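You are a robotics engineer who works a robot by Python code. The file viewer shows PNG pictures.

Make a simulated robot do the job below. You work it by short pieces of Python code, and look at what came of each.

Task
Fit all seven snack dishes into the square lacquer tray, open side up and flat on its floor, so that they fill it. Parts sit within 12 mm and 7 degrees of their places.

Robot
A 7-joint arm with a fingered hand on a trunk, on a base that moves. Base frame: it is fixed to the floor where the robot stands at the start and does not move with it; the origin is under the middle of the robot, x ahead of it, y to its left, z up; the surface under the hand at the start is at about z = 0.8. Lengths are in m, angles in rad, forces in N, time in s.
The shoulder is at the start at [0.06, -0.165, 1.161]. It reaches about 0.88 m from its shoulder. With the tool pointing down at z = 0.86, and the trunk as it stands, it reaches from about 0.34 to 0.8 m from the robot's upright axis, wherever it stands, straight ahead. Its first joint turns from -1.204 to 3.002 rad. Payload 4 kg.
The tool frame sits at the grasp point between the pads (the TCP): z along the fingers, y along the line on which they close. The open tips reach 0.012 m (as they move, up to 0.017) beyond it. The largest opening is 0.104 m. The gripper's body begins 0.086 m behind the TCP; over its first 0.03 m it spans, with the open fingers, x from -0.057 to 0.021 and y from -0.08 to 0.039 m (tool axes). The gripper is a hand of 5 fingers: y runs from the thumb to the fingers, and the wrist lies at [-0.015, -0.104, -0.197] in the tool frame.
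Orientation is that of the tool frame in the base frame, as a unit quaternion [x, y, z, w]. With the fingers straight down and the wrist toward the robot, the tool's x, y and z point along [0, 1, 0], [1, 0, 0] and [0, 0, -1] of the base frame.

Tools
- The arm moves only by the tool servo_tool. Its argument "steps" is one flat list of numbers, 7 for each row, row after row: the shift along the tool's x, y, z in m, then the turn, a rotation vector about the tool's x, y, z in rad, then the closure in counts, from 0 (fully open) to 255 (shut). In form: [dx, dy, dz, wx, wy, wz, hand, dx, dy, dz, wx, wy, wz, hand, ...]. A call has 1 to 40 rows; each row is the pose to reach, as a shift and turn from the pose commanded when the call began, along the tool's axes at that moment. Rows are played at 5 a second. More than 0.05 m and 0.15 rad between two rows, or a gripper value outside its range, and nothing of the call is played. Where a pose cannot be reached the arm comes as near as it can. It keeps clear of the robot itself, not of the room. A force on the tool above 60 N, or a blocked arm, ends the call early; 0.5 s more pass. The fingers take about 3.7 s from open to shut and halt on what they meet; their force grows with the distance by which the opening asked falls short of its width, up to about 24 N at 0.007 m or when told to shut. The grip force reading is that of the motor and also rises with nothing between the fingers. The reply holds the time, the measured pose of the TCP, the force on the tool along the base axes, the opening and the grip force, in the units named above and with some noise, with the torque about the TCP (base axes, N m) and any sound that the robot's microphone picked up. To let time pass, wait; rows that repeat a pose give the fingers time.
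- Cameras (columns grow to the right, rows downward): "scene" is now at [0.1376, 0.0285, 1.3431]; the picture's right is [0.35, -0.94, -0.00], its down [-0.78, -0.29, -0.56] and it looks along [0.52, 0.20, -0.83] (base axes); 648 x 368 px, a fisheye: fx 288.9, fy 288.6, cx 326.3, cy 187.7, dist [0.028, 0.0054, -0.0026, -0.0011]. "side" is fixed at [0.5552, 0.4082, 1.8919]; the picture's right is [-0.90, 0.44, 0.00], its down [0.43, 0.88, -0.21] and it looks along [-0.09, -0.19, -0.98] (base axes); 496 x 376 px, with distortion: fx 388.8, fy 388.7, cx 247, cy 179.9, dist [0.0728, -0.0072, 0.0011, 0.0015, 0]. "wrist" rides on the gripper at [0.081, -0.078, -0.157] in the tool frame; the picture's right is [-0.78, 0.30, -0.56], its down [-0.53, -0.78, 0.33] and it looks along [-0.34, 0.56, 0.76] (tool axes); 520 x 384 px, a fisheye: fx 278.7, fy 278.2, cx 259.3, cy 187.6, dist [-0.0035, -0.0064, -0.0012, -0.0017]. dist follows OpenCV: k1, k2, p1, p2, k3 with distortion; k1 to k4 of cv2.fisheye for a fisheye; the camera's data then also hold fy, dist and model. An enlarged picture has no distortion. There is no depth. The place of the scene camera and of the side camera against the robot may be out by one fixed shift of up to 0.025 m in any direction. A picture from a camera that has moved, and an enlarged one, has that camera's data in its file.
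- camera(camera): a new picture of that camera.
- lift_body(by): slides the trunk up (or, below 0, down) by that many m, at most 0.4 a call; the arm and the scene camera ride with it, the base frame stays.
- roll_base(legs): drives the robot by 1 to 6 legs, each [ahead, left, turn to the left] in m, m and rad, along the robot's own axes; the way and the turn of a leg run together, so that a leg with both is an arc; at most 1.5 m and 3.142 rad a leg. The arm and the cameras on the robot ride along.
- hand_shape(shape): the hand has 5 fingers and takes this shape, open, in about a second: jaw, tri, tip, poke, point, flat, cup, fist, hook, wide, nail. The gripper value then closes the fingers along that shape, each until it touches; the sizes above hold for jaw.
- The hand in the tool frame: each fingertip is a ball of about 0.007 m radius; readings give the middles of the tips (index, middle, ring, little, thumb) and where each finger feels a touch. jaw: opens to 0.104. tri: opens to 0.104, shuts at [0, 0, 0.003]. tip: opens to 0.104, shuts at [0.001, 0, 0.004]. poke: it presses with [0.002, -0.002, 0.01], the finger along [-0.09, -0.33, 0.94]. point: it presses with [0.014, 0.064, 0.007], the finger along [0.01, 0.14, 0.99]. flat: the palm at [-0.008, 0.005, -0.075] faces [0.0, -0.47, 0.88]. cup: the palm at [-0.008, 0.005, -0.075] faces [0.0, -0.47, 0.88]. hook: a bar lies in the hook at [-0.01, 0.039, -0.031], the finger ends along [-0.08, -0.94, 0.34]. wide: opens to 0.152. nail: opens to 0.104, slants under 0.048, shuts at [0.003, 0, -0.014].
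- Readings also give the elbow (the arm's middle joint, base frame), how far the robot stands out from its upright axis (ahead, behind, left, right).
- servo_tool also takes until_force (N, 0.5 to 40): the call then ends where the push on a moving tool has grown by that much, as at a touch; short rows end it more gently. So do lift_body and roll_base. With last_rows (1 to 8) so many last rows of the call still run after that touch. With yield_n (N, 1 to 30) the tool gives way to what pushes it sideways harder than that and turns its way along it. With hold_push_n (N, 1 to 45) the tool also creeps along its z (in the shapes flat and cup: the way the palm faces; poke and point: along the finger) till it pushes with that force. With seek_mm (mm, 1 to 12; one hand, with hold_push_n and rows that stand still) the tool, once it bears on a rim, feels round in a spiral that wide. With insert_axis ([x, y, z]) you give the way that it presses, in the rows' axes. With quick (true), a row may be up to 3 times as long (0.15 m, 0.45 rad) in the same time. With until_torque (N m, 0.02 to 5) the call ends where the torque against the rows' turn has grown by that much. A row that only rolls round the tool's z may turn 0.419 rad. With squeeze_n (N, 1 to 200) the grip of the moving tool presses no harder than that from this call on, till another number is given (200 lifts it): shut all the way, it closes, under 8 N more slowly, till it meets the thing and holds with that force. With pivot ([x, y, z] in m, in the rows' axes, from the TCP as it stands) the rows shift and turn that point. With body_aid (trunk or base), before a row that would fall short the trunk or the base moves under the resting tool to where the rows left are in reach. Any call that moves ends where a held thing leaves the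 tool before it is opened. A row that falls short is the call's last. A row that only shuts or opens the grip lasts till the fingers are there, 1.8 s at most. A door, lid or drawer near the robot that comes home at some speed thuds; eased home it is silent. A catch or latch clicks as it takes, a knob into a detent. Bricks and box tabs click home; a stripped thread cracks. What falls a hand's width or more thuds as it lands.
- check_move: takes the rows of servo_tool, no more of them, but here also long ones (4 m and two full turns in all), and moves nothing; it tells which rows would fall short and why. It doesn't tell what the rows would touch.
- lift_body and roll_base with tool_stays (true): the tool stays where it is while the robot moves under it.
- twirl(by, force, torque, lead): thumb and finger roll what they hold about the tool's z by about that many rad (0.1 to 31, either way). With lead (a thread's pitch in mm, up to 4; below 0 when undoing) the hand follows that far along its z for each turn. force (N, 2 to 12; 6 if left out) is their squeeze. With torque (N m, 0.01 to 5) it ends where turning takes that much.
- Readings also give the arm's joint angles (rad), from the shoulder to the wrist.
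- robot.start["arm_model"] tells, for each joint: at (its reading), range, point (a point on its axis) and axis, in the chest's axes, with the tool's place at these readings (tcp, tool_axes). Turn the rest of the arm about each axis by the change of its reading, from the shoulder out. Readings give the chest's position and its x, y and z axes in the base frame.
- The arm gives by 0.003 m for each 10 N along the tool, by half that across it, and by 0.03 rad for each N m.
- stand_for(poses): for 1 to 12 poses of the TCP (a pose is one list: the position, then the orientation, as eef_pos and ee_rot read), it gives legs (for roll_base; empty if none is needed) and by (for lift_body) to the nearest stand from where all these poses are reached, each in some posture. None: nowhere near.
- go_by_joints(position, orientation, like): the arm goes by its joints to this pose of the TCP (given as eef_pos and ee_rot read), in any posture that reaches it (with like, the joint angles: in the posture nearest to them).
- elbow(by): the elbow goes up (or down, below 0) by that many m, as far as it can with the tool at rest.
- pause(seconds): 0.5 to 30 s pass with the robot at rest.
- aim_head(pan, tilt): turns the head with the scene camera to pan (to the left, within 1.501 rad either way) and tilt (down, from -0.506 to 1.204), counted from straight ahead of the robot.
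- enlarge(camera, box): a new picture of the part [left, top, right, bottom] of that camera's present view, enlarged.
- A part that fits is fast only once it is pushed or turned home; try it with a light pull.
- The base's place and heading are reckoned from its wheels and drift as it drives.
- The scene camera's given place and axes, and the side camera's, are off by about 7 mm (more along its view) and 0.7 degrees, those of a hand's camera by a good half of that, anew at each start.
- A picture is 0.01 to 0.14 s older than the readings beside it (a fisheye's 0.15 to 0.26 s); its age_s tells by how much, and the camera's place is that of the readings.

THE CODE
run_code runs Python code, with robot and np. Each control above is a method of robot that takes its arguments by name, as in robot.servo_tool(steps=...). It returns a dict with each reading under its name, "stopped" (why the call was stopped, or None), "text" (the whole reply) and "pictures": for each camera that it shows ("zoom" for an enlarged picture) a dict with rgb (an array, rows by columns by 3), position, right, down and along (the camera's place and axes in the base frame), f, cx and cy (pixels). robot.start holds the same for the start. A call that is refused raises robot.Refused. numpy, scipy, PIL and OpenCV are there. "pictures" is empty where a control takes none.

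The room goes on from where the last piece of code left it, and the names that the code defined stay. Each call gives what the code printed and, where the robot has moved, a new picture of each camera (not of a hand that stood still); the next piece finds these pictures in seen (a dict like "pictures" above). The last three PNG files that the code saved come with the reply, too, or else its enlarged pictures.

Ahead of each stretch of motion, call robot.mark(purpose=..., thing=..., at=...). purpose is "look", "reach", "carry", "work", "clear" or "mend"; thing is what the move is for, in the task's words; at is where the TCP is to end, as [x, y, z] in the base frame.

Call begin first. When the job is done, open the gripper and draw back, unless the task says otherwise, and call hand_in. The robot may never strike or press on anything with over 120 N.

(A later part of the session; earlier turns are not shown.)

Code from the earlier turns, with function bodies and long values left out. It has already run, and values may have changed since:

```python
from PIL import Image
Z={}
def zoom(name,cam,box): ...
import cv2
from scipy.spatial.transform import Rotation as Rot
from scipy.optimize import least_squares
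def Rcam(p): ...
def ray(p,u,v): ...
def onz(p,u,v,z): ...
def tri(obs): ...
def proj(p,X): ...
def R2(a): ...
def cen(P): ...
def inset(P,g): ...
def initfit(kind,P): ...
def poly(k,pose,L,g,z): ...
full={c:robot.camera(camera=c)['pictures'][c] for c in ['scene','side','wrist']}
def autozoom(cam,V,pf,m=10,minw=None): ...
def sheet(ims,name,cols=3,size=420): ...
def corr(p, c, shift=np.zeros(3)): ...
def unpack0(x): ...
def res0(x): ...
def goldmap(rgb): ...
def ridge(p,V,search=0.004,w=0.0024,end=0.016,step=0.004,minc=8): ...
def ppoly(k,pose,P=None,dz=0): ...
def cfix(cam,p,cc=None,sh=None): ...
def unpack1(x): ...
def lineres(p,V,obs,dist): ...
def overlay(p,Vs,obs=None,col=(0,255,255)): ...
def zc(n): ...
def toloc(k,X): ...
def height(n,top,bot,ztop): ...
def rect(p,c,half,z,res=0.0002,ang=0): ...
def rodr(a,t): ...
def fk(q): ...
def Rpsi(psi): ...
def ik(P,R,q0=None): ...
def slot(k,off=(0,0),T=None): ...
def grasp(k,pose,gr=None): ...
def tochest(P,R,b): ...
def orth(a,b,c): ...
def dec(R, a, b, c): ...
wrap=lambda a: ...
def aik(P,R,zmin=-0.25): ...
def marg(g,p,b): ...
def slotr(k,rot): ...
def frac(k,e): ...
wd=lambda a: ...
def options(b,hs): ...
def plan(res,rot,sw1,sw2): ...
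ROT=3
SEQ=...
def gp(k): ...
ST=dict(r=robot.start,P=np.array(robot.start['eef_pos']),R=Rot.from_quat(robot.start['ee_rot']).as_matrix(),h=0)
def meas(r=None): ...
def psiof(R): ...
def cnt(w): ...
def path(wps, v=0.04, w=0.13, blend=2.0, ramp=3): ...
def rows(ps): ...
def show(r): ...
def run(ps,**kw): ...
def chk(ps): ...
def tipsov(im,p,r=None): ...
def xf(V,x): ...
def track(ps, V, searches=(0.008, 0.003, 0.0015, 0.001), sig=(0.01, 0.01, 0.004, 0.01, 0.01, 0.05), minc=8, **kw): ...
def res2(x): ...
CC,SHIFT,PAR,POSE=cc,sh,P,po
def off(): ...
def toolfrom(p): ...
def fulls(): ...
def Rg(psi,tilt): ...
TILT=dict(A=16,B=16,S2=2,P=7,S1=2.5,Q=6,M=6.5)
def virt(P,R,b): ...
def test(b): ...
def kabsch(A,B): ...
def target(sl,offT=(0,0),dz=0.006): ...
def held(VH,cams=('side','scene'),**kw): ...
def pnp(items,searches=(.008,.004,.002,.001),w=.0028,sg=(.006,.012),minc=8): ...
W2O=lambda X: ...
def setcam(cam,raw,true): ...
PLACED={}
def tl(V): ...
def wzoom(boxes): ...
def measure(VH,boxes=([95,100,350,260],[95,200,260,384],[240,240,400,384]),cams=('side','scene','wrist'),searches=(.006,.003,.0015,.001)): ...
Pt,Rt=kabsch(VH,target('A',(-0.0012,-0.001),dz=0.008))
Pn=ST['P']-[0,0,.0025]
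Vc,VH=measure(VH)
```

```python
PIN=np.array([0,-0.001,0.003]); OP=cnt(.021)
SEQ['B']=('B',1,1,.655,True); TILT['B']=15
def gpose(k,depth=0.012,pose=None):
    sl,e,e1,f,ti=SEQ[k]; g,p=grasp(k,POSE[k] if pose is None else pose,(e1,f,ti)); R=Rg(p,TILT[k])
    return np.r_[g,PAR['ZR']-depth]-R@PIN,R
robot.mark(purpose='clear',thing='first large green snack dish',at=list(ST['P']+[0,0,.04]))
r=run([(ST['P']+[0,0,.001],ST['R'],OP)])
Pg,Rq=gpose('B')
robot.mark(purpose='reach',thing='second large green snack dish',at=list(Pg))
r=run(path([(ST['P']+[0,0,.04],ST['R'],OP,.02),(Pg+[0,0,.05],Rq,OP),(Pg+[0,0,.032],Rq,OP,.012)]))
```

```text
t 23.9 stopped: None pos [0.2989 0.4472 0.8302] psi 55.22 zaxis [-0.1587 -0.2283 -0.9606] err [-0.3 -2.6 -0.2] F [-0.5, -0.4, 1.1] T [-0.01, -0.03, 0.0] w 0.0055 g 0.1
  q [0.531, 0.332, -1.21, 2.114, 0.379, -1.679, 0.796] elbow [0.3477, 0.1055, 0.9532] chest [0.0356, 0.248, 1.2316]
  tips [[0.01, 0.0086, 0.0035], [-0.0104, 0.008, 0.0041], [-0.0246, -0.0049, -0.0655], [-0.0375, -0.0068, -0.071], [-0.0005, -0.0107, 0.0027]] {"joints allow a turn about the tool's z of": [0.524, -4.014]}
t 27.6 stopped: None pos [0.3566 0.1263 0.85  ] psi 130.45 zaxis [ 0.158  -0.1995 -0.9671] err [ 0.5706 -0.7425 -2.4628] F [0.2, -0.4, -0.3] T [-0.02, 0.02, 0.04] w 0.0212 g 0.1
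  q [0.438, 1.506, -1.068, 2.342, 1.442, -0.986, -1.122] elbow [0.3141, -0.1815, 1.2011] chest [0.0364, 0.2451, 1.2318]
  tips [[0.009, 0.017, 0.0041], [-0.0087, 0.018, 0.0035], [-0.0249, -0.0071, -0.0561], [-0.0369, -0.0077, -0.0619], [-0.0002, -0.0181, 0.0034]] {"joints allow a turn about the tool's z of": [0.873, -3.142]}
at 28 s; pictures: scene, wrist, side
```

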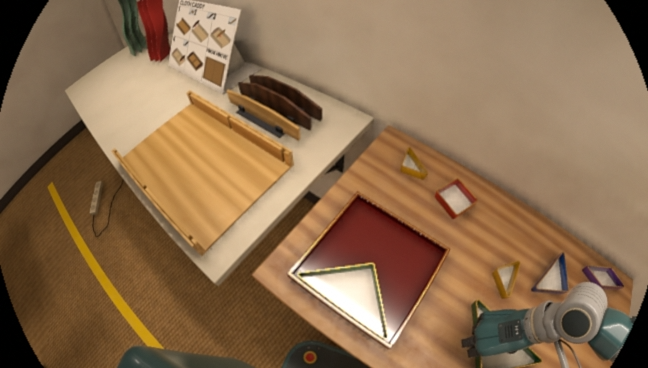

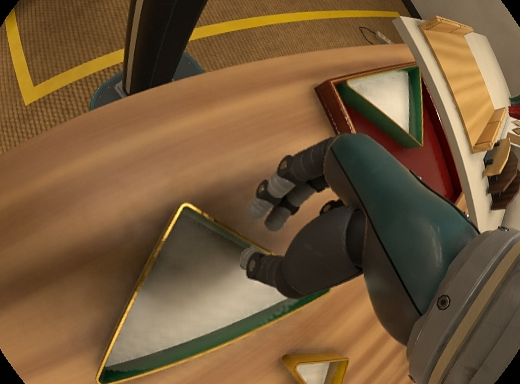

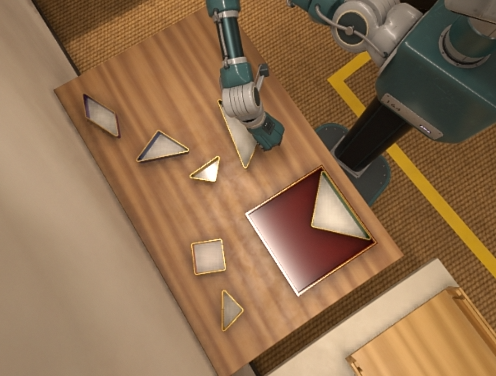

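```python
DZ=0.008
SLOTPOSE={}
def survey(new=None,cams=('side','scene'),freez=False,searches=(.003,.0015,.001),show_=True):
    global DZ
    if new: SLOTPOSE.update(new)
    F=fulls(); VT=ppoly('T',POSE['T']); pz=[]
    for c in cams:
        p=cfix(c,autozoom(c,VT,F[c],m=4))
        if c=='side':
            V,o,x,e=track([p],VT,searches=(.003,.001),sig=(.01,.01,1e-5,1e-5,1e-5,.05)); print('tray moved',(x[:2]*1000).round(1),round(np.degrees(x[5]),2),len(o[0]))
        cc_,_,e=pnp([(p,VT)],searches=(.003,.0015,.001),sg=(.0015,.002)); pz.append((c,cc_,corr(p,cc_)))
    for sl,po in SLOTPOSE.items():
        V=ppoly(sl,po,dz=DZ); ps_=[corr(cfix(c,autozoom(c,V,F[c],m=5)),cc_) for c,cc_,_ in pz]
        V2,o,x,e=track(ps_,V,searches=searches if (new and sl in new) else (.0013,.001),sig=(.005,.005,.003 if freez else 1e-5,1e-5,1e-5,.05),minc=6)
        SLOTPOSE[sl]=po+x[[0,1,5]]; PLACED[sl]=V2; d=SLOTPOSE[sl]-slotr(sl,ROT)
        print(sl,'off mm',(d[:2]@R2(POSE['T'][2])*1000).round(1),'deg %.2f'%np.degrees(wrap(d[2])),'z %.1f'%tl(V2)[0,2],'res %.2f'%e,[len(a) for a in o])
    ims=[]
    for c,cc_,p in pz:
        q=dict(p,rgb=cv2.resize(p['rgb'],None,fx=2,fy=2,interpolation=cv2.INTER_CUBIC),f=p['f']*2,cx=p['cx']*2+.5,cy=p['cy']*2+.5)
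        ims.append(overlay(q,list(PLACED.values())+[VT]))
    if show_: sheet(ims,'survey.png',cols=2,size=900)
def poseof(sl,V):
    V0_=ppoly(sl,np.zeros(3)); t,R=kabsch(V0_-[0,0,V0_[0,2]],V); return np.r_[t[:2],np.arctan2(R[1,0]-R[0,1],R[0,0]+R[1,1])]
survey({'A':poseof('A',Vc)},freez=True)
def under(k,**kw):
    F=fulls(); V=ppoly(k,POSE[k]); p=cfix('wrist',autozoom('wrist',V,F['wrist'],m=25))
    V2,o,x,e=track([p],V,sig=(.01,.01,.003,.004,.004,.03),w=.003,minc=5,**kw); print('under',k,x,e,len(o[0]))
    Image.fromarray(tipsov(overlay(dict(p,rgb=overlay(p,[V],col=(255,255,255))),[V2],o[0]),p)).save('under.png'); return x
x=under('B')
```

```text
tray moved [3.6 0.4] 0.06 40
A off mm [-1.4 -1.7] deg -0.40 z 11.6 res 0.23 [47, 48]
under B [ 0.0028 -0.0023 -0.0037  0.      0.0001  0.0031] 0.15970340000328195 40
at 28 s; pictures: survey.png, under.png
```

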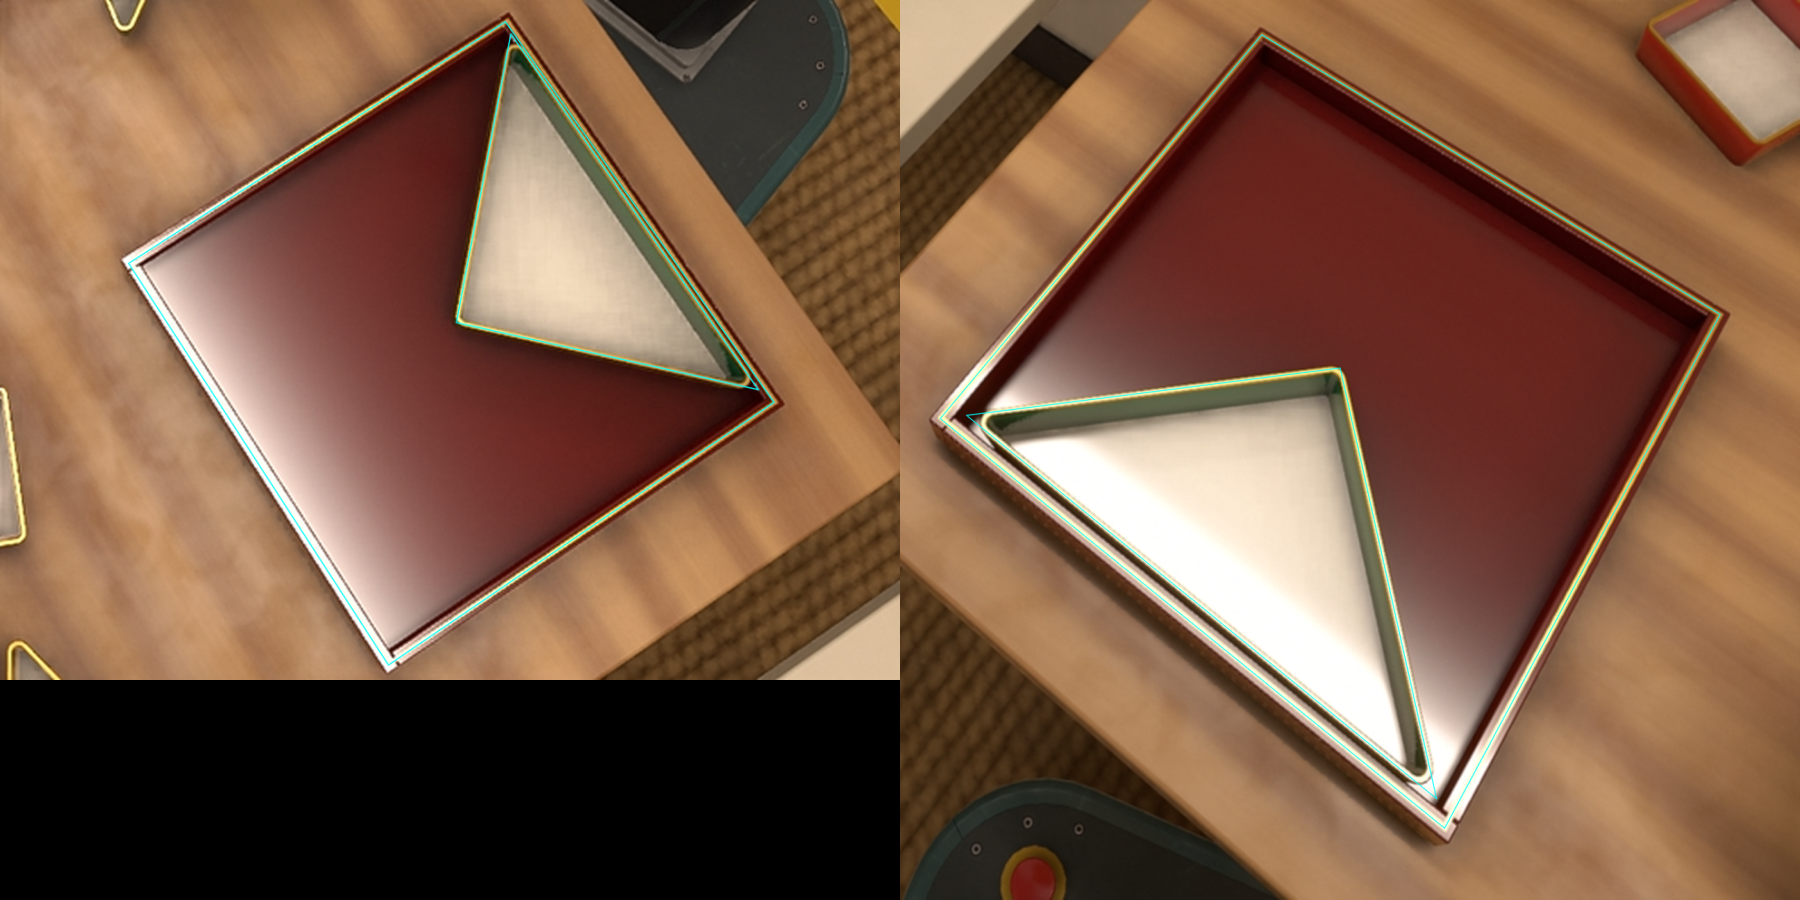

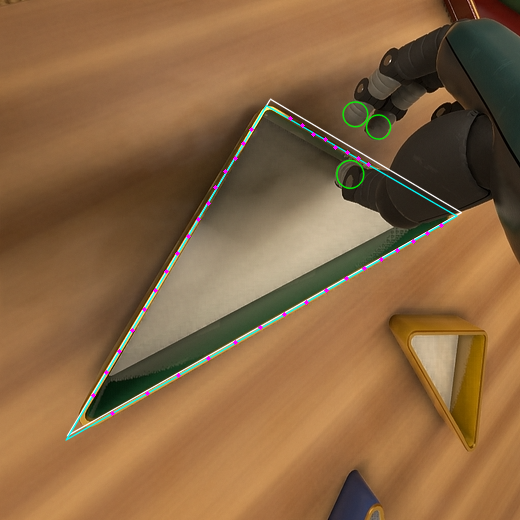

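```python
raw={c:robot.camera(camera=c)['pictures'][c] for c in ('side','scene')}
print(raw['side']['position'],full['side']['position'],raw['side']['right'],full['side']['right'])
F_=fulls()
for c in ('side','scene'):
    for k in ('T','Q','S2','M','P','S1'):
        V=ppoly(k,POSE[k]); p=cfix(c,autozoom(c,V,F_[c]))
        _,o,x,e=track([p],V,searches=(.005,.002,.001),sig=(.01,.01,1e-5,1e-5,1e-5,.05)); print(c,k,(x[:2]*1000).round(1),round(np.degrees(x[5]),2),len(o[0]),round(e,2))
a=robot.enlarge(camera='side',box=[220,160,400,300])['pictures']['zoom']['rgb']
Image.fromarray(cv2.resize(np.dstack([Z['s_tray']['rgb'][...,1],a[...,1],a[...,1]]),None,fx=2,fy=2)).save('a.png')
```

```text
[0.5552 0.4082 1.8919] [0.5552 0.4082 1.8919] [-0.8983  0.4395  0.    ] [-0.8983  0.4395  0.    ]
side T [3.7 0.3] -0.06 35 0.15
side Q [-0.1 -0. ] 0.11 48 0.08
side S2 [-0.1 -0.1] 0.04 38 0.03
side M [-0.3  0. ] -0.1 48 0.1
side P [-0. -0.] 0.05 54 0.11
side S1 [-0.4  1. ] -2.15 33 0.4
scene T [ 0.1 -1.6] -0.09 50 0.05
scene Q [-0.  -2.2] 0.04 48 0.14
scene S2 [-3.9 -4.6] -0.77 22 0.33
scene M [-0.6 -2. ] -0.1 48 0.24
scene P [-1.1 -1.2] -0.02 54 0.1
scene S1 [-0.1 -0.7] 2.69 27 1.26
at 28 s; pictures: a.png
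```

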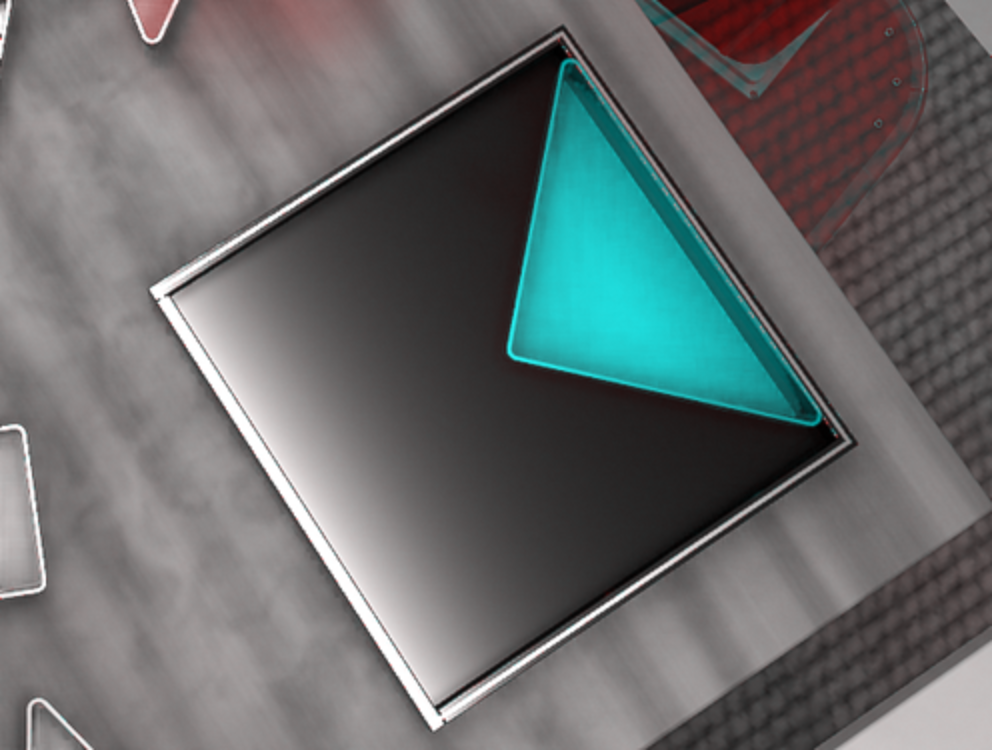

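```python
FREE=['Q','M','P']
def scenefix(F):
    its=[]
    for k in ['T']+FREE:
        V=ppoly(k,POSE[k]); z=autozoom('scene',V,F['scene'],m=5)
        if z is not None: its.append((cfix('scene',z),V))
    c,_,e=pnp(its,searches=(.003,.0015,.001),sg=(.002,.002)); return c,corr(its[0][0],c),e
def up2(p,s=2): return dict(p,rgb=cv2.resize(p['rgb'],None,fx=s,fy=s,interpolation=cv2.INTER_CUBIC),f=p['f']*s,cx=p['cx']*s+(s-1)/2,cy=p['cy']*s+(s-1)/2)
def survey(new=None,cams=('side','scene'),freez=False,searches=(.002,.0013,.001)):
    if new: SLOTPOSE.update(new)
    F=fulls(); VT=ppoly('T',POSE['T']); cs,p,e=scenefix(F); print('scene',cs,round(e,2))
    pz=[('side',np.zeros(6),cfix('side',autozoom('side',VT,F['side'],m=4))),('scene',cs,p)]
    for sl,po in SLOTPOSE.items():
        V=ppoly(sl,po,dz=DZ); ps_=[corr(cfix(c,autozoom(c,V,F[c],m=5)),cc_) for c,cc_,_ in pz if c in cams]
        V2,o,x,e=track(ps_,V,searches=searches if (new and sl in new) else (.0013,.001),sig=(.005,.005,.003 if freez else 1e-5,1e-5,1e-5,.05),minc=6)
        SLOTPOSE[sl]=po+x[[0,1,5]]; PLACED[sl]=V2; d=SLOTPOSE[sl]-slotr(sl,ROT)
        print(sl,'off mm',(d[:2]@R2(POSE['T'][2])*1000).round(1),'deg %.2f'%np.degrees(wrap(d[2])),'z %.1f'%tl(V2)[0,2],'res %.2f'%e,[len(a) for a in o])
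    sheet([overlay(up2(p),list(PLACED.values())+[VT]) for c,cc_,p in pz],'survey.png',cols=2,size=900)
survey({'A':poseof('A',Vc)},freez=True)
```

```text
scene [-0.0014 -0.0017  0.0011 -0.0013  0.0003 -0.001 ] 0.16
A off mm [-0.9 -1.7] deg -0.33 z 9.5 res 0.06 [48, 48]
at 28 s; pictures: survey.png
```

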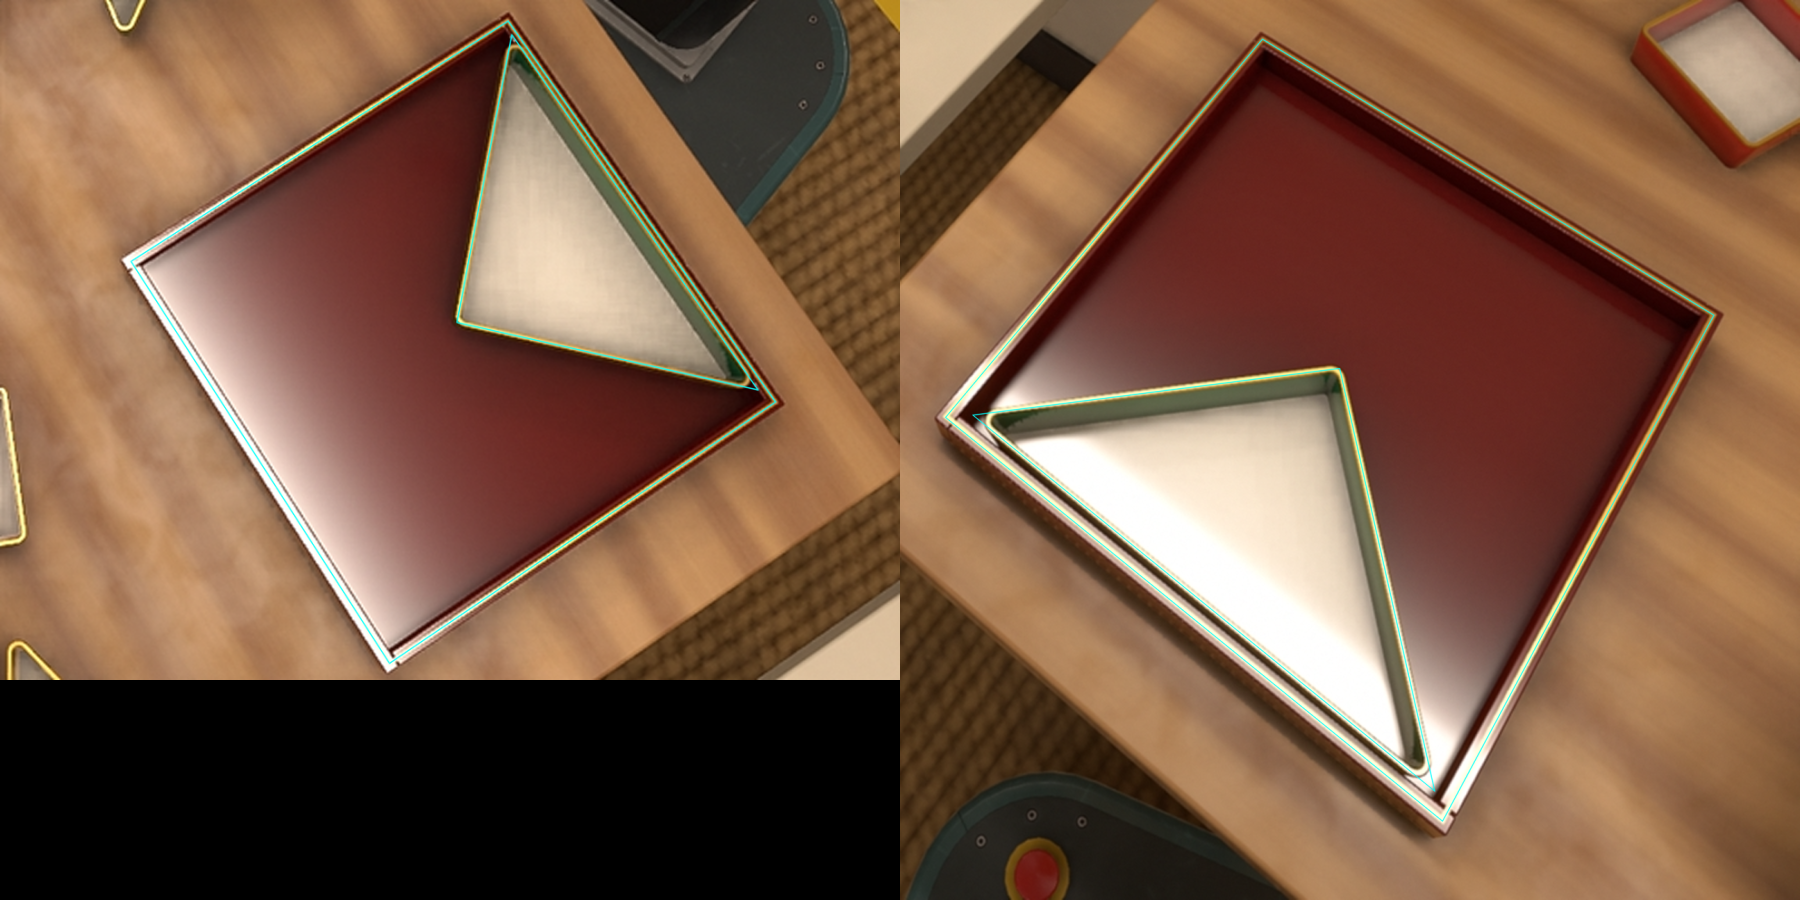

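```python
DZ=0.0085
Pg,Rq=gpose('B'); Pg=Pg+[.0014,-.0012,-.0005]
r=run(path([(Pg,Rq,OP)],v=0.008,blend=1),until_force=5)
if r['stopped'] is None:
    r=run([(ST['P'],ST['R'],255)])
    P_,R_=meas(); VH=(ppoly('B',POSE['B'])-P_)@R_
    robot.mark(purpose='carry',thing='second large green snack dish',at=list(kabsch(VH,target('B',dz=DZ))[0]))
    r=run(path([(ST['P']+[0,0,.012],ST['R'],255,.006),(ST['P']+[0,.004,.05],ST['R'],255,.015)]))
    Vw,im2,e=held(VH,('wrist',),w=.003); P_,R_=meas(); print(e,Vw,VH,(Vw-P_)@R_); sheet(im2,'sheet.png',cols=1,size=700)
```

```text
t 29.4 stopped: None pos [0.3552 0.1234 0.8194] psi 130.45 zaxis [ 0.158  -0.1995 -0.9671] err [-2.2294 -2.4425 -0.5628] F [-0.6, -0.6, -1.5] T [-0.01, 0.0, 0.02] w 0.0212 g 0.0
  q [0.394, 1.457, -1.101, 2.278, 1.381, -0.944, -1.141] elbow [0.3174, -0.1745, 1.1848] chest [0.0364, 0.2451, 1.2318]
  tips [[0.009, 0.017, 0.0041], [-0.0087, 0.018, 0.0035], [-0.0249, -0.0071, -0.0561], [-0.0369, -0.0077, -0.0619], [-0.0002, -0.0181, 0.0034]] {"joints allow a turn about the tool's z of": [0.524, -3.316]}
t 30.7 stopped: None pos [0.358  0.1232 0.8187] psi 130.34 zaxis [ 0.1579 -0.1998 -0.967 ] err [ 0.5706 -2.6425 -1.2628] F [0.2, -0.1, 1.1] T [0.06, 0.03, 0.03] w 0.0 g 24.4
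  q [0.394, 1.456, -1.103, 2.274, 1.381, -0.944, -1.145] elbow [0.315, -0.1754, 1.1832] chest [0.0364, 0.2451, 1.2318]
  tips [[0.0073, 0.0058, 0.0032], [-0.009, 0.0063, 0.0043], [-0.0241, -0.0069, -0.0568], [-0.0359, -0.0087, -0.0626], [-0.0004, -0.0079, 0.0033]] {'mean force': [0.03, 0.07, 0.38], 'touch': [[0.0087, 0.002, 0.0053], [-0.0087, 0.0006, 0.0056], None, None, [-0.0001, -0.0027, 0.0024]], "joints allow a turn about the tool's z of": [0.524, -3.316]}
t 32.5 stopped: None pos [0.3573 0.1289 0.8685] psi 130.34 zaxis [ 0.1591 -0.1972 -0.9674] err [-0.1294 -0.9425 -1.4628] F [-0.8, 0.2, -2.1] T [0.13, 0.09, 0.03] w 0.0 g 24.3
  q [0.459, 1.524, -1.03, 2.374, 1.482, -1.025, -1.107] elbow [0.3122, -0.1809, 1.206] chest [0.0365, 0.2451, 1.2318]
  tips [[0.0059, 0.0047, 0.0043], [-0.008, 0.0039, 0.0047], [-0.0256, -0.0051, -0.066], [-0.037, -0.0047, -0.0698], [0.001, -0.0079, 0.0026]] {'touch': [[0.0062, 0.0006, 0.0047], [-0.0054, -0.0002, 0.0077], None, None, [-0.0006, -0.0033, 0.002]], "joints allow a turn about the tool's z of": [0.524, -3.142]}
0.23505801982683222 [[ 0.4065 -0.0358  0.8781]
 [ 0.4482  0.1896  0.8779]
 [ 0.3147  0.0977  0.8791]] [[ 0.0545 -0.1572  0.0304]
 [-0.107  -0.0004 -0.0124]
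 [ 0.055  -0.0005 -0.0109]] [[ 0.069  -0.1546  0.031 ]
 [-0.1085 -0.0147 -0.0066]
 [ 0.0527  0.0011 -0.0109]]
at 32 s; pictures: scene, wrist, side, sheet.png
```

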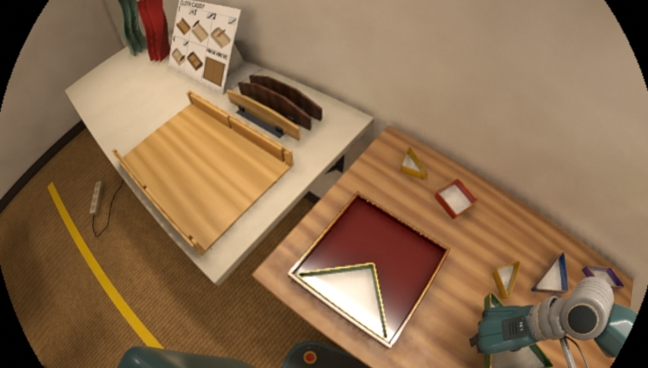

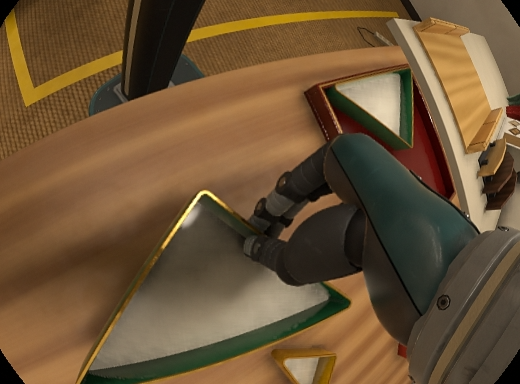

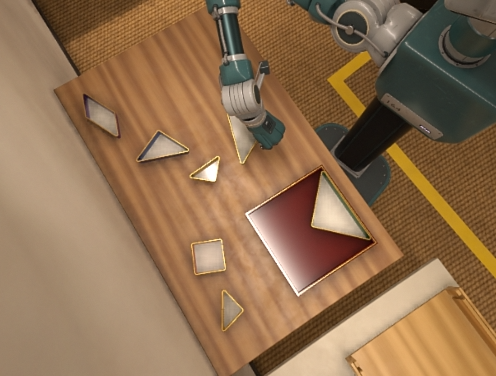

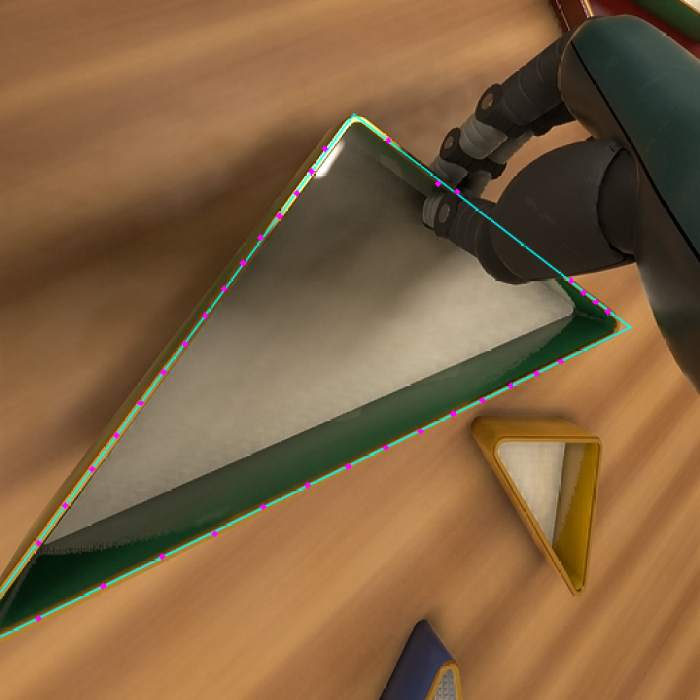

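```python
VH=(Vw-P_)@R_
def measure(VH,boxes=([95,100,350,260],[60,200,260,384],[240,240,400,384]),cams=('side','scene','wrist'),searches=(.005,.003,.0015,.001),minc=5):
    P,R=meas(); V=VH@R.T+P; F=fulls(); refs=[ppoly('T',POSE['T'])]+list(PLACED.values())
    zw=wzoom(boxes); cw,_,e=pnp([(p,X) for p in zw for X in refs],searches=(.003,.0015,.001),sg=(.002,.004))
    cs,_,es=scenefix(F); cx=dict(side=np.zeros(6),scene=cs,wrist=cw)
    pz=[corr(cfix(c,autozoom(c,V,F[c],m=16 if c=='wrist' else 9)),cx[c]) for c in cams]
    V2,obs,x,e2=track(pz,V,sig=(.01,.01,.01,.05,.05,.05),minc=minc,w=.0028,searches=searches)
    print('pnp',cw,round(e,2),cs,round(es,2),'\nfit',x,round(e2,2),[len(o) for o in obs]); print('in tray',tl(V2).round(1).tolist()); print('in hand',(1000*(V2-P)@R).round(1).tolist())
    ims=[overlay(dict(p,rgb=overlay(p,refs,col=(0,255,0))),[V2],o) for p,o in zip(pz,obs)]
    sheet(ims,'sheet.png',cols=3,size=640); ST['pz']=pz
    return V2,(V2-P)@R
Pt,Rt=kabsch(VH,target('B',(0.0045,0.0015),dz=0.041))
r=run(path([(ST['P']+[0.003,0.03,.012],Rot.from_euler('z',-.1).as_matrix()@ST['R'],255),(Pt+[0,0,.018],Rt,255),(Pt,Rt,255,.006)],v=.028,w=.11,blend=2.5))
Vc,VH=measure(VH); print(tl(target('B',dz=DZ)).round(1).tolist())
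```

```text
t 36.5 stopped: None pos [0.3946 0.3817 0.8603] psi 57.89 zaxis [-0.144  -0.2207 -0.9647] err [-1.5769 -1.0223 -0.322 ] F [0.9, -0.3, -2.4] T [0.11, -0.05, -0.02] w 0.0 g 24.3
  q [0.635, 0.63, -1.063, 2.164, 0.665, -1.524, 0.623] elbow [0.3897, 0.0216, 1.0094] chest [0.0371, 0.2467, 1.2307]
  tips [[0.0064, 0.0052, 0.0032], [-0.0086, 0.0035, 0.0039], [-0.0256, -0.0051, -0.066], [-0.037, -0.0047, -0.0698], [-0.0012, -0.0075, 0.0034]] {'touch': [[0.0057, 0.0006, 0.0038], [-0.0067, 0.0001, 0.0065], None, None, [-0.0013, -0.0027, 0.0023]], "joints allow a turn about the tool's z of": [0.698, -3.84]}
pnp [ 0.0003 -0.0039 -0.0009 -0.0022 -0.0041 -0.0007] 0.06 [-0.002  -0.0012  0.0012 -0.0007  0.0008 -0.0012] 0.12 
fit [ 0.0003  0.0015  0.0006  0.0255 -0.0205  0.0092] 0.27 [28, 33, 40]
in tray [[-110.7, -116.6, 38.6], [118.4, -114.3, 42.6], [2.6, -0.9, 43.2]]
in hand [[68.6, -153.0, 33.7], [-107.6, -12.9, -9.6], [53.8, 1.4, -13.4]]
[[-114.6, -117.5, 8.5], [114.6, -117.5, 8.5], [0.0, -2.9, 8.5]]
at 36 s; pictures: scene, wrist, side, sheet.png
```

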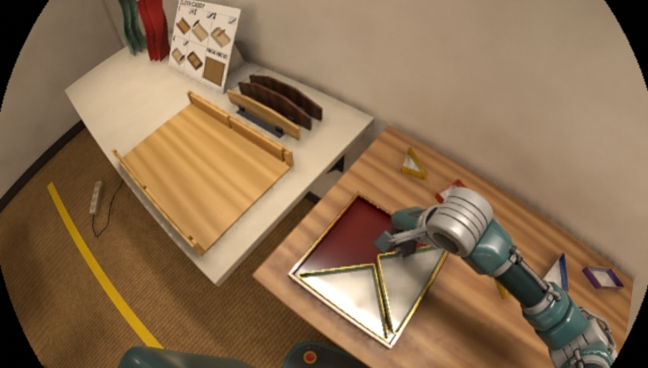

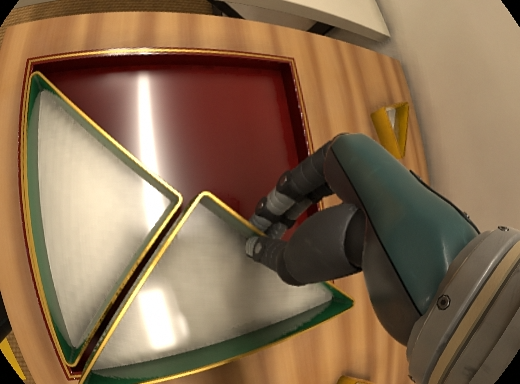

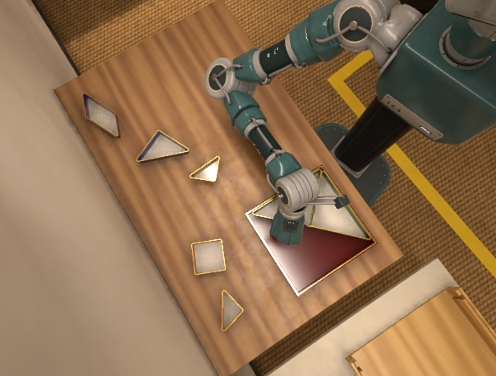

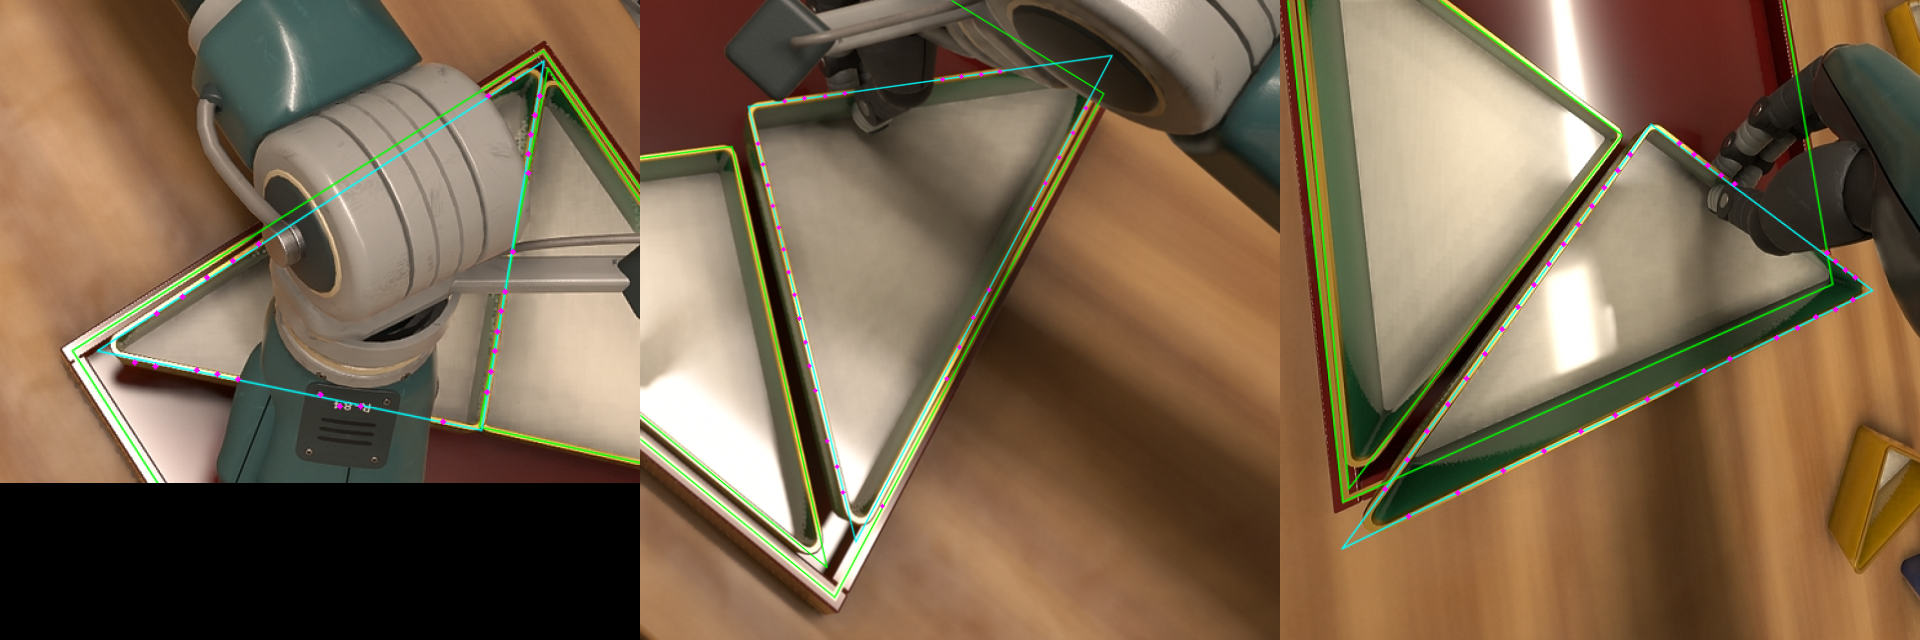

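```python
def aim(VH,Vt,keep=0.5):
    Pt,Rt=kabsch(VH,Vt); P,R=meas(); return Pt+keep*(ST['P']-P),Rt@R.T@ST['R']
Pt,Rt=aim(VH,target('B',(0.004,0.0008),dz=0.0135))
r=run(path([(Pt+[0,0,.025],Rt,255,.003),(Pt,Rt,255,.005)],w=.02,blend=1),until_force=4)
Vc,VH=measure(VH)
```

```text
t 38.4 stopped: None pos [0.3955 0.3798 0.8283] psi 57.35 zaxis [-0.1592 -0.248  -0.9556] err [-0.8783 -0.565  -2.6364] F [0.4, 1.3, -1.3] T [0.02, -0.04, 0.02] w 0.0 g 23.9
  q [0.604, 0.623, -1.093, 2.098, 0.63, -1.484, 0.606] elbow [0.3855, 0.0188, 1.0017] chest [0.0371, 0.2472, 1.2307]
  tips [[0.0092, 0.0063, 0.0038], [-0.0086, 0.0052, 0.0035], [-0.0256, -0.0051, -0.066], [-0.037, -0.0047, -0.0698], [-0.0013, -0.0065, 0.0022]] {'touch': [[0.0088, 0.0014, 0.004], [-0.0081, 0.0011, 0.0041], None, None, [-0.0008, -0.002, 0.0023]], "joints allow a turn about the tool's z of": [0.873, -3.665]}
pnp [-0.0002 -0.0042 -0.0018 -0.0046 -0.0039  0.0021] 0.08 [-0.0019 -0.0013  0.0014 -0.0009  0.0011 -0.0009] 0.18 
fit [ 0.0033  0.0012 -0.0034 -0.0875  0.0321 -0.0322] 1.07 [8, 8, 11]
in tray [[-108.2, -112.1, 15.9], [120.7, -119.5, 6.4], [9.6, -1.7, 1.0]]
in hand [[69.8, -149.2, 27.8], [-111.1, -12.3, -4.6], [49.7, 8.1, -5.2]]
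at 38 s; pictures: scene, wrist, side, sheet.png
```

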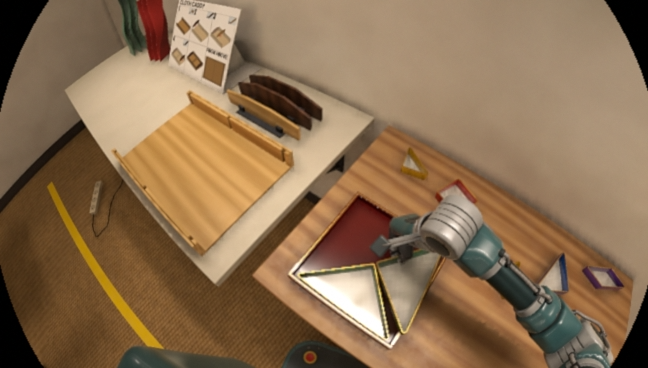

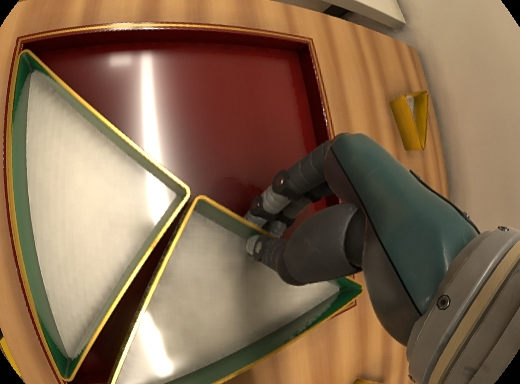

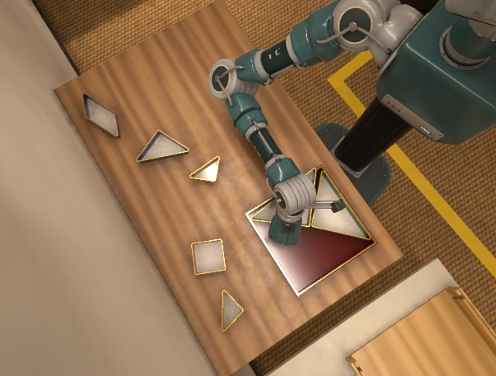

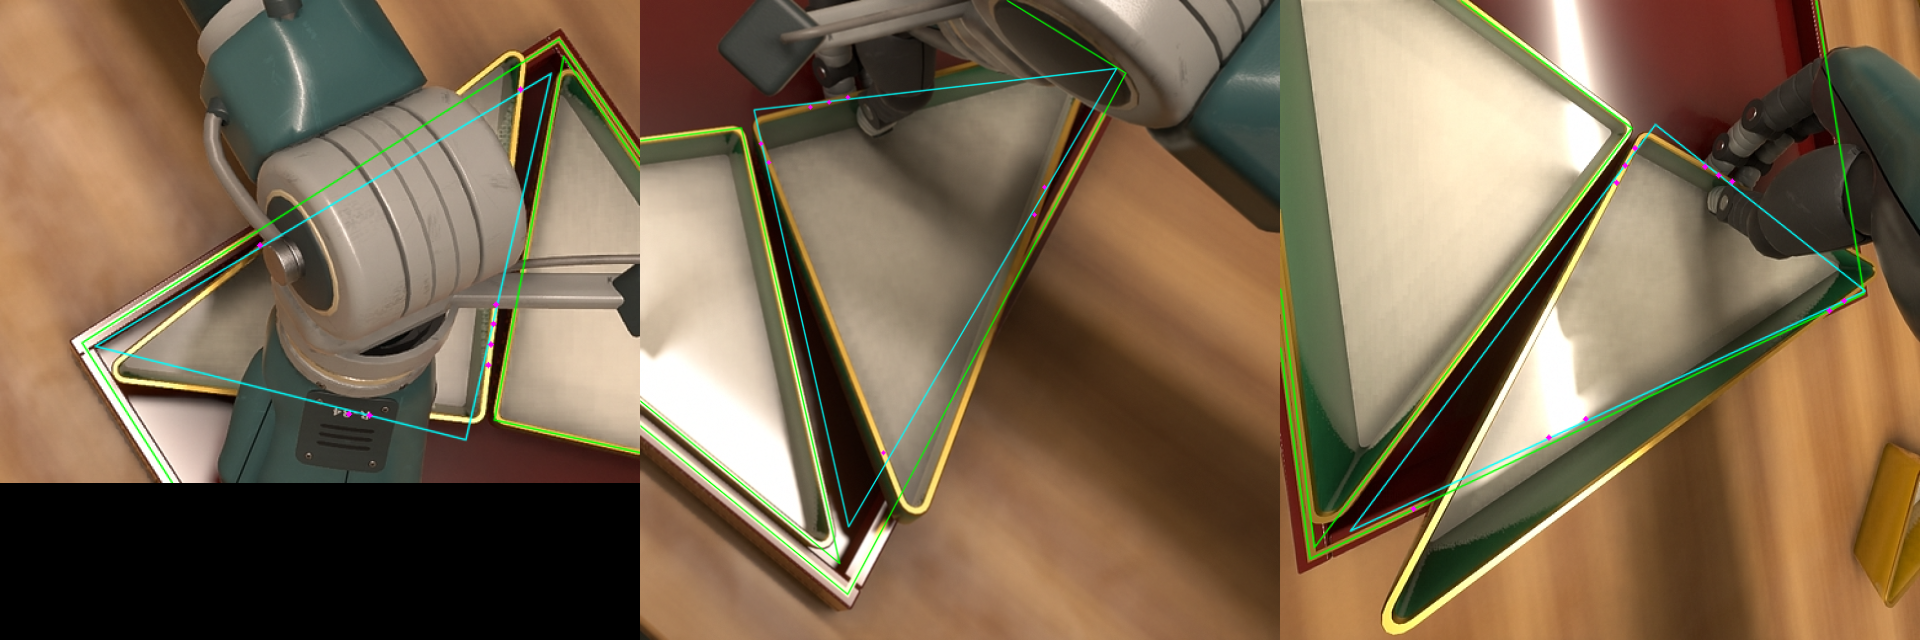

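```python
pz=ST['pz']; sc=[496/640,648/640,520/640]
man=[(0,0,(524,45)),(0,1,(103,381)),(0,2,(483,421)),(1,0,(917-640,532)),(1,2,(755-640,120)),(2,2,(1643-1280,132)),(2,0,(1378-1280,645))]
f=lambda x:np.concatenate([proj(pz[c],xf(Vc,x)[i])[0]-np.array(uv)*sc[c] for c,i,uv in man])
s=least_squares(f,np.zeros(6),x_scale=.001); P_,R_=meas()
Vc,VH=measure((xf(Vc,s.x)-P_)@R_)
```

```text
pnp [ 0.     -0.0048 -0.0016 -0.0076 -0.0043  0.0022] 0.15 [-0.0019 -0.0012  0.0013 -0.0008  0.0011 -0.001 ] 0.18 
fit [-0.0012 -0.0011 -0.0054  0.0437  0.1206 -0.0307] 0.19 [25, 38, 35]
in tray [[-100.0, -127.9, 40.4], [127.0, -106.3, 17.3], [1.0, -4.6, 11.0]]
in hand [[53.5, -163.1, 6.5], [-107.5, -2.0, -19.2], [54.5, -2.2, -12.4]]
at 38 s; pictures: sheet.png
```

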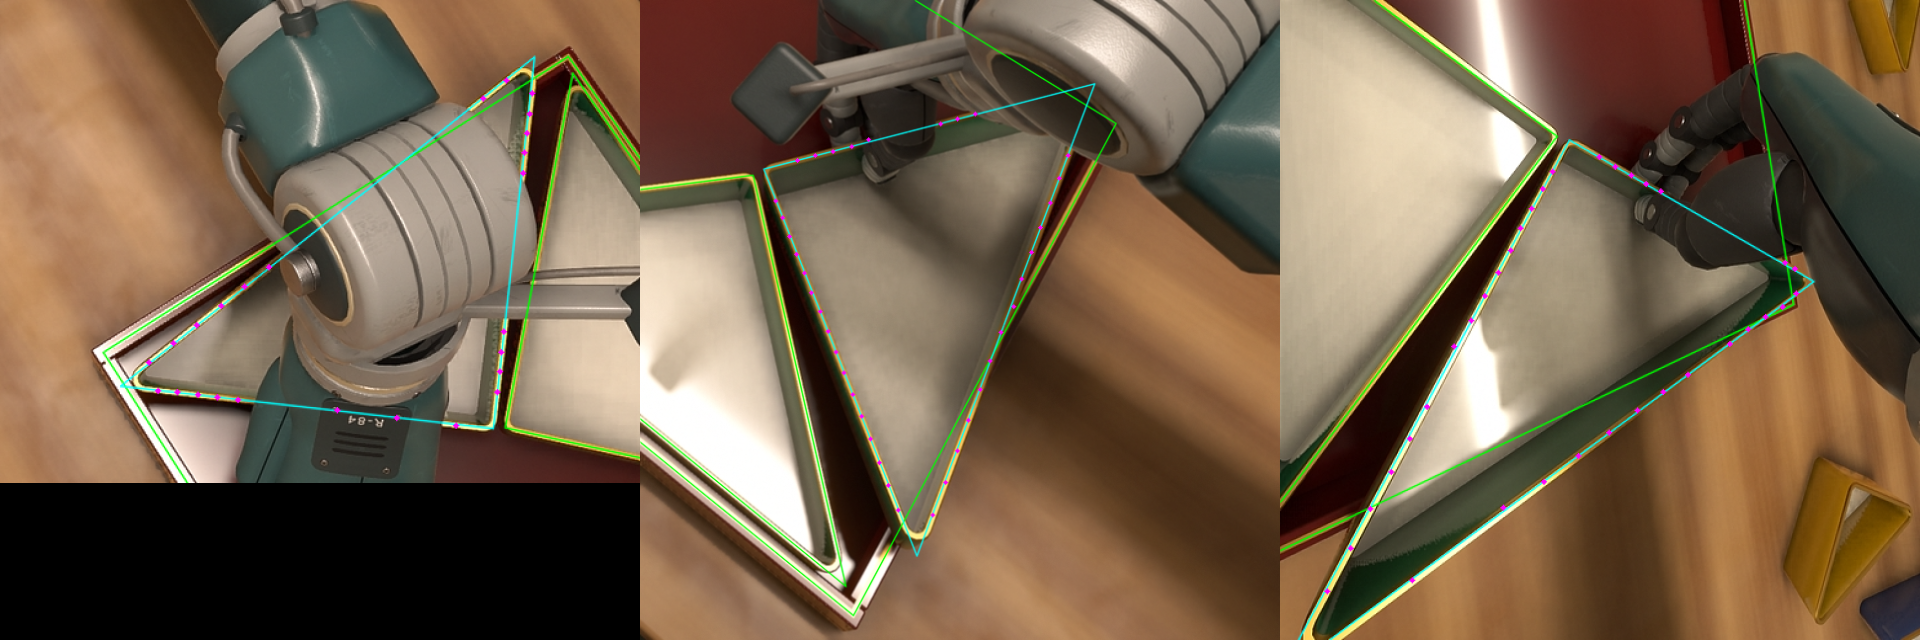

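```python
def planar(Vc,Vt,dz=0,keep=1.0,extra=0):
    A=Vc[:,:2]-Vc[:,:2].mean(0);B=Vt[:,:2]-Vt[:,:2].mean(0)
    a=np.arctan2((A[:,0]*B[:,1]-A[:,1]*B[:,0]).sum(),(A*B).sum())+extra; P,R=meas()
    Pn=np.r_[R2(a)@(P[:2]-Vc[:,:2].mean(0))+Vt[:,:2].mean(0),P[2]+dz]+keep*(ST['P']-P)
    print('move',((Pn-ST['P'])*1000).round(1),round(np.degrees(a),2)); return Pn,Rot.from_euler('z',a).as_matrix()@ST['R']
Pt,Rt=planar(Vc,target('B',(0.005,0.0022)),dz=0.002,extra=-0.008)
robot.mark(purpose='mend',thing='second large green snack dish',at=list(Pt))
r=run(path([(Pt,Rt,255,.002)],w=.018,blend=1)+[(Pt,Rt,255)],until_force=6)
P_,R_=meas()
Vc,VH2=measure((target('B',(0.004,0.002),dz=.013)-P_)@R_)
```

```text
move [-0.2 -1.3  2. ] -6.13
t 40.2 stopped: None pos [0.3943 0.3794 0.8312] psi 51.26 zaxis [-0.1857 -0.2302 -0.9553] err [-1.8804  0.3    -1.7364] F [0.5, -0.8, -2.0] T [0.09, -0.08, 0.04] w 0.0 g 24.0
  q [0.583, 0.611, -1.077, 2.114, 0.586, -1.527, 0.707] elbow [0.3803, 0.0231, 0.9943] chest [0.0371, 0.2468, 1.2307]
  tips [[0.0092, 0.0052, 0.0042], [-0.0094, 0.0051, 0.004], [-0.0256, -0.0051, -0.066], [-0.037, -0.0047, -0.0698], [-0.0013, -0.0065, 0.0022]] {'touch': [[0.0095, 0.0008, 0.0053], [-0.0095, 0.0011, 0.0048], None, None, [-0.0012, -0.0024, 0.002]], "joints allow a turn about the tool's z of": [0.698, -3.84]}
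pnp [ 0.0003 -0.0036 -0.0017 -0.0021 -0.0048 -0.0001] 0.06 [-0.0019 -0.0013  0.0013 -0.0009  0.001  -0.0009] 0.14 
fit [-0.0025 -0.0014  0.0027 -0.0465  0.0052 -0.0211] 0.19 [20, 32, 39]
in tray [[-114.0, -114.1, 18.6], [115.1, -119.0, 16.2], [2.9, -2.1, 12.2]]
in hand [[55.4, -159.8, 31.5], [-108.0, -5.5, -13.9], [54.0, -3.2, -10.3]]
at 40 s; pictures: scene, wrist, side, sheet.png
```

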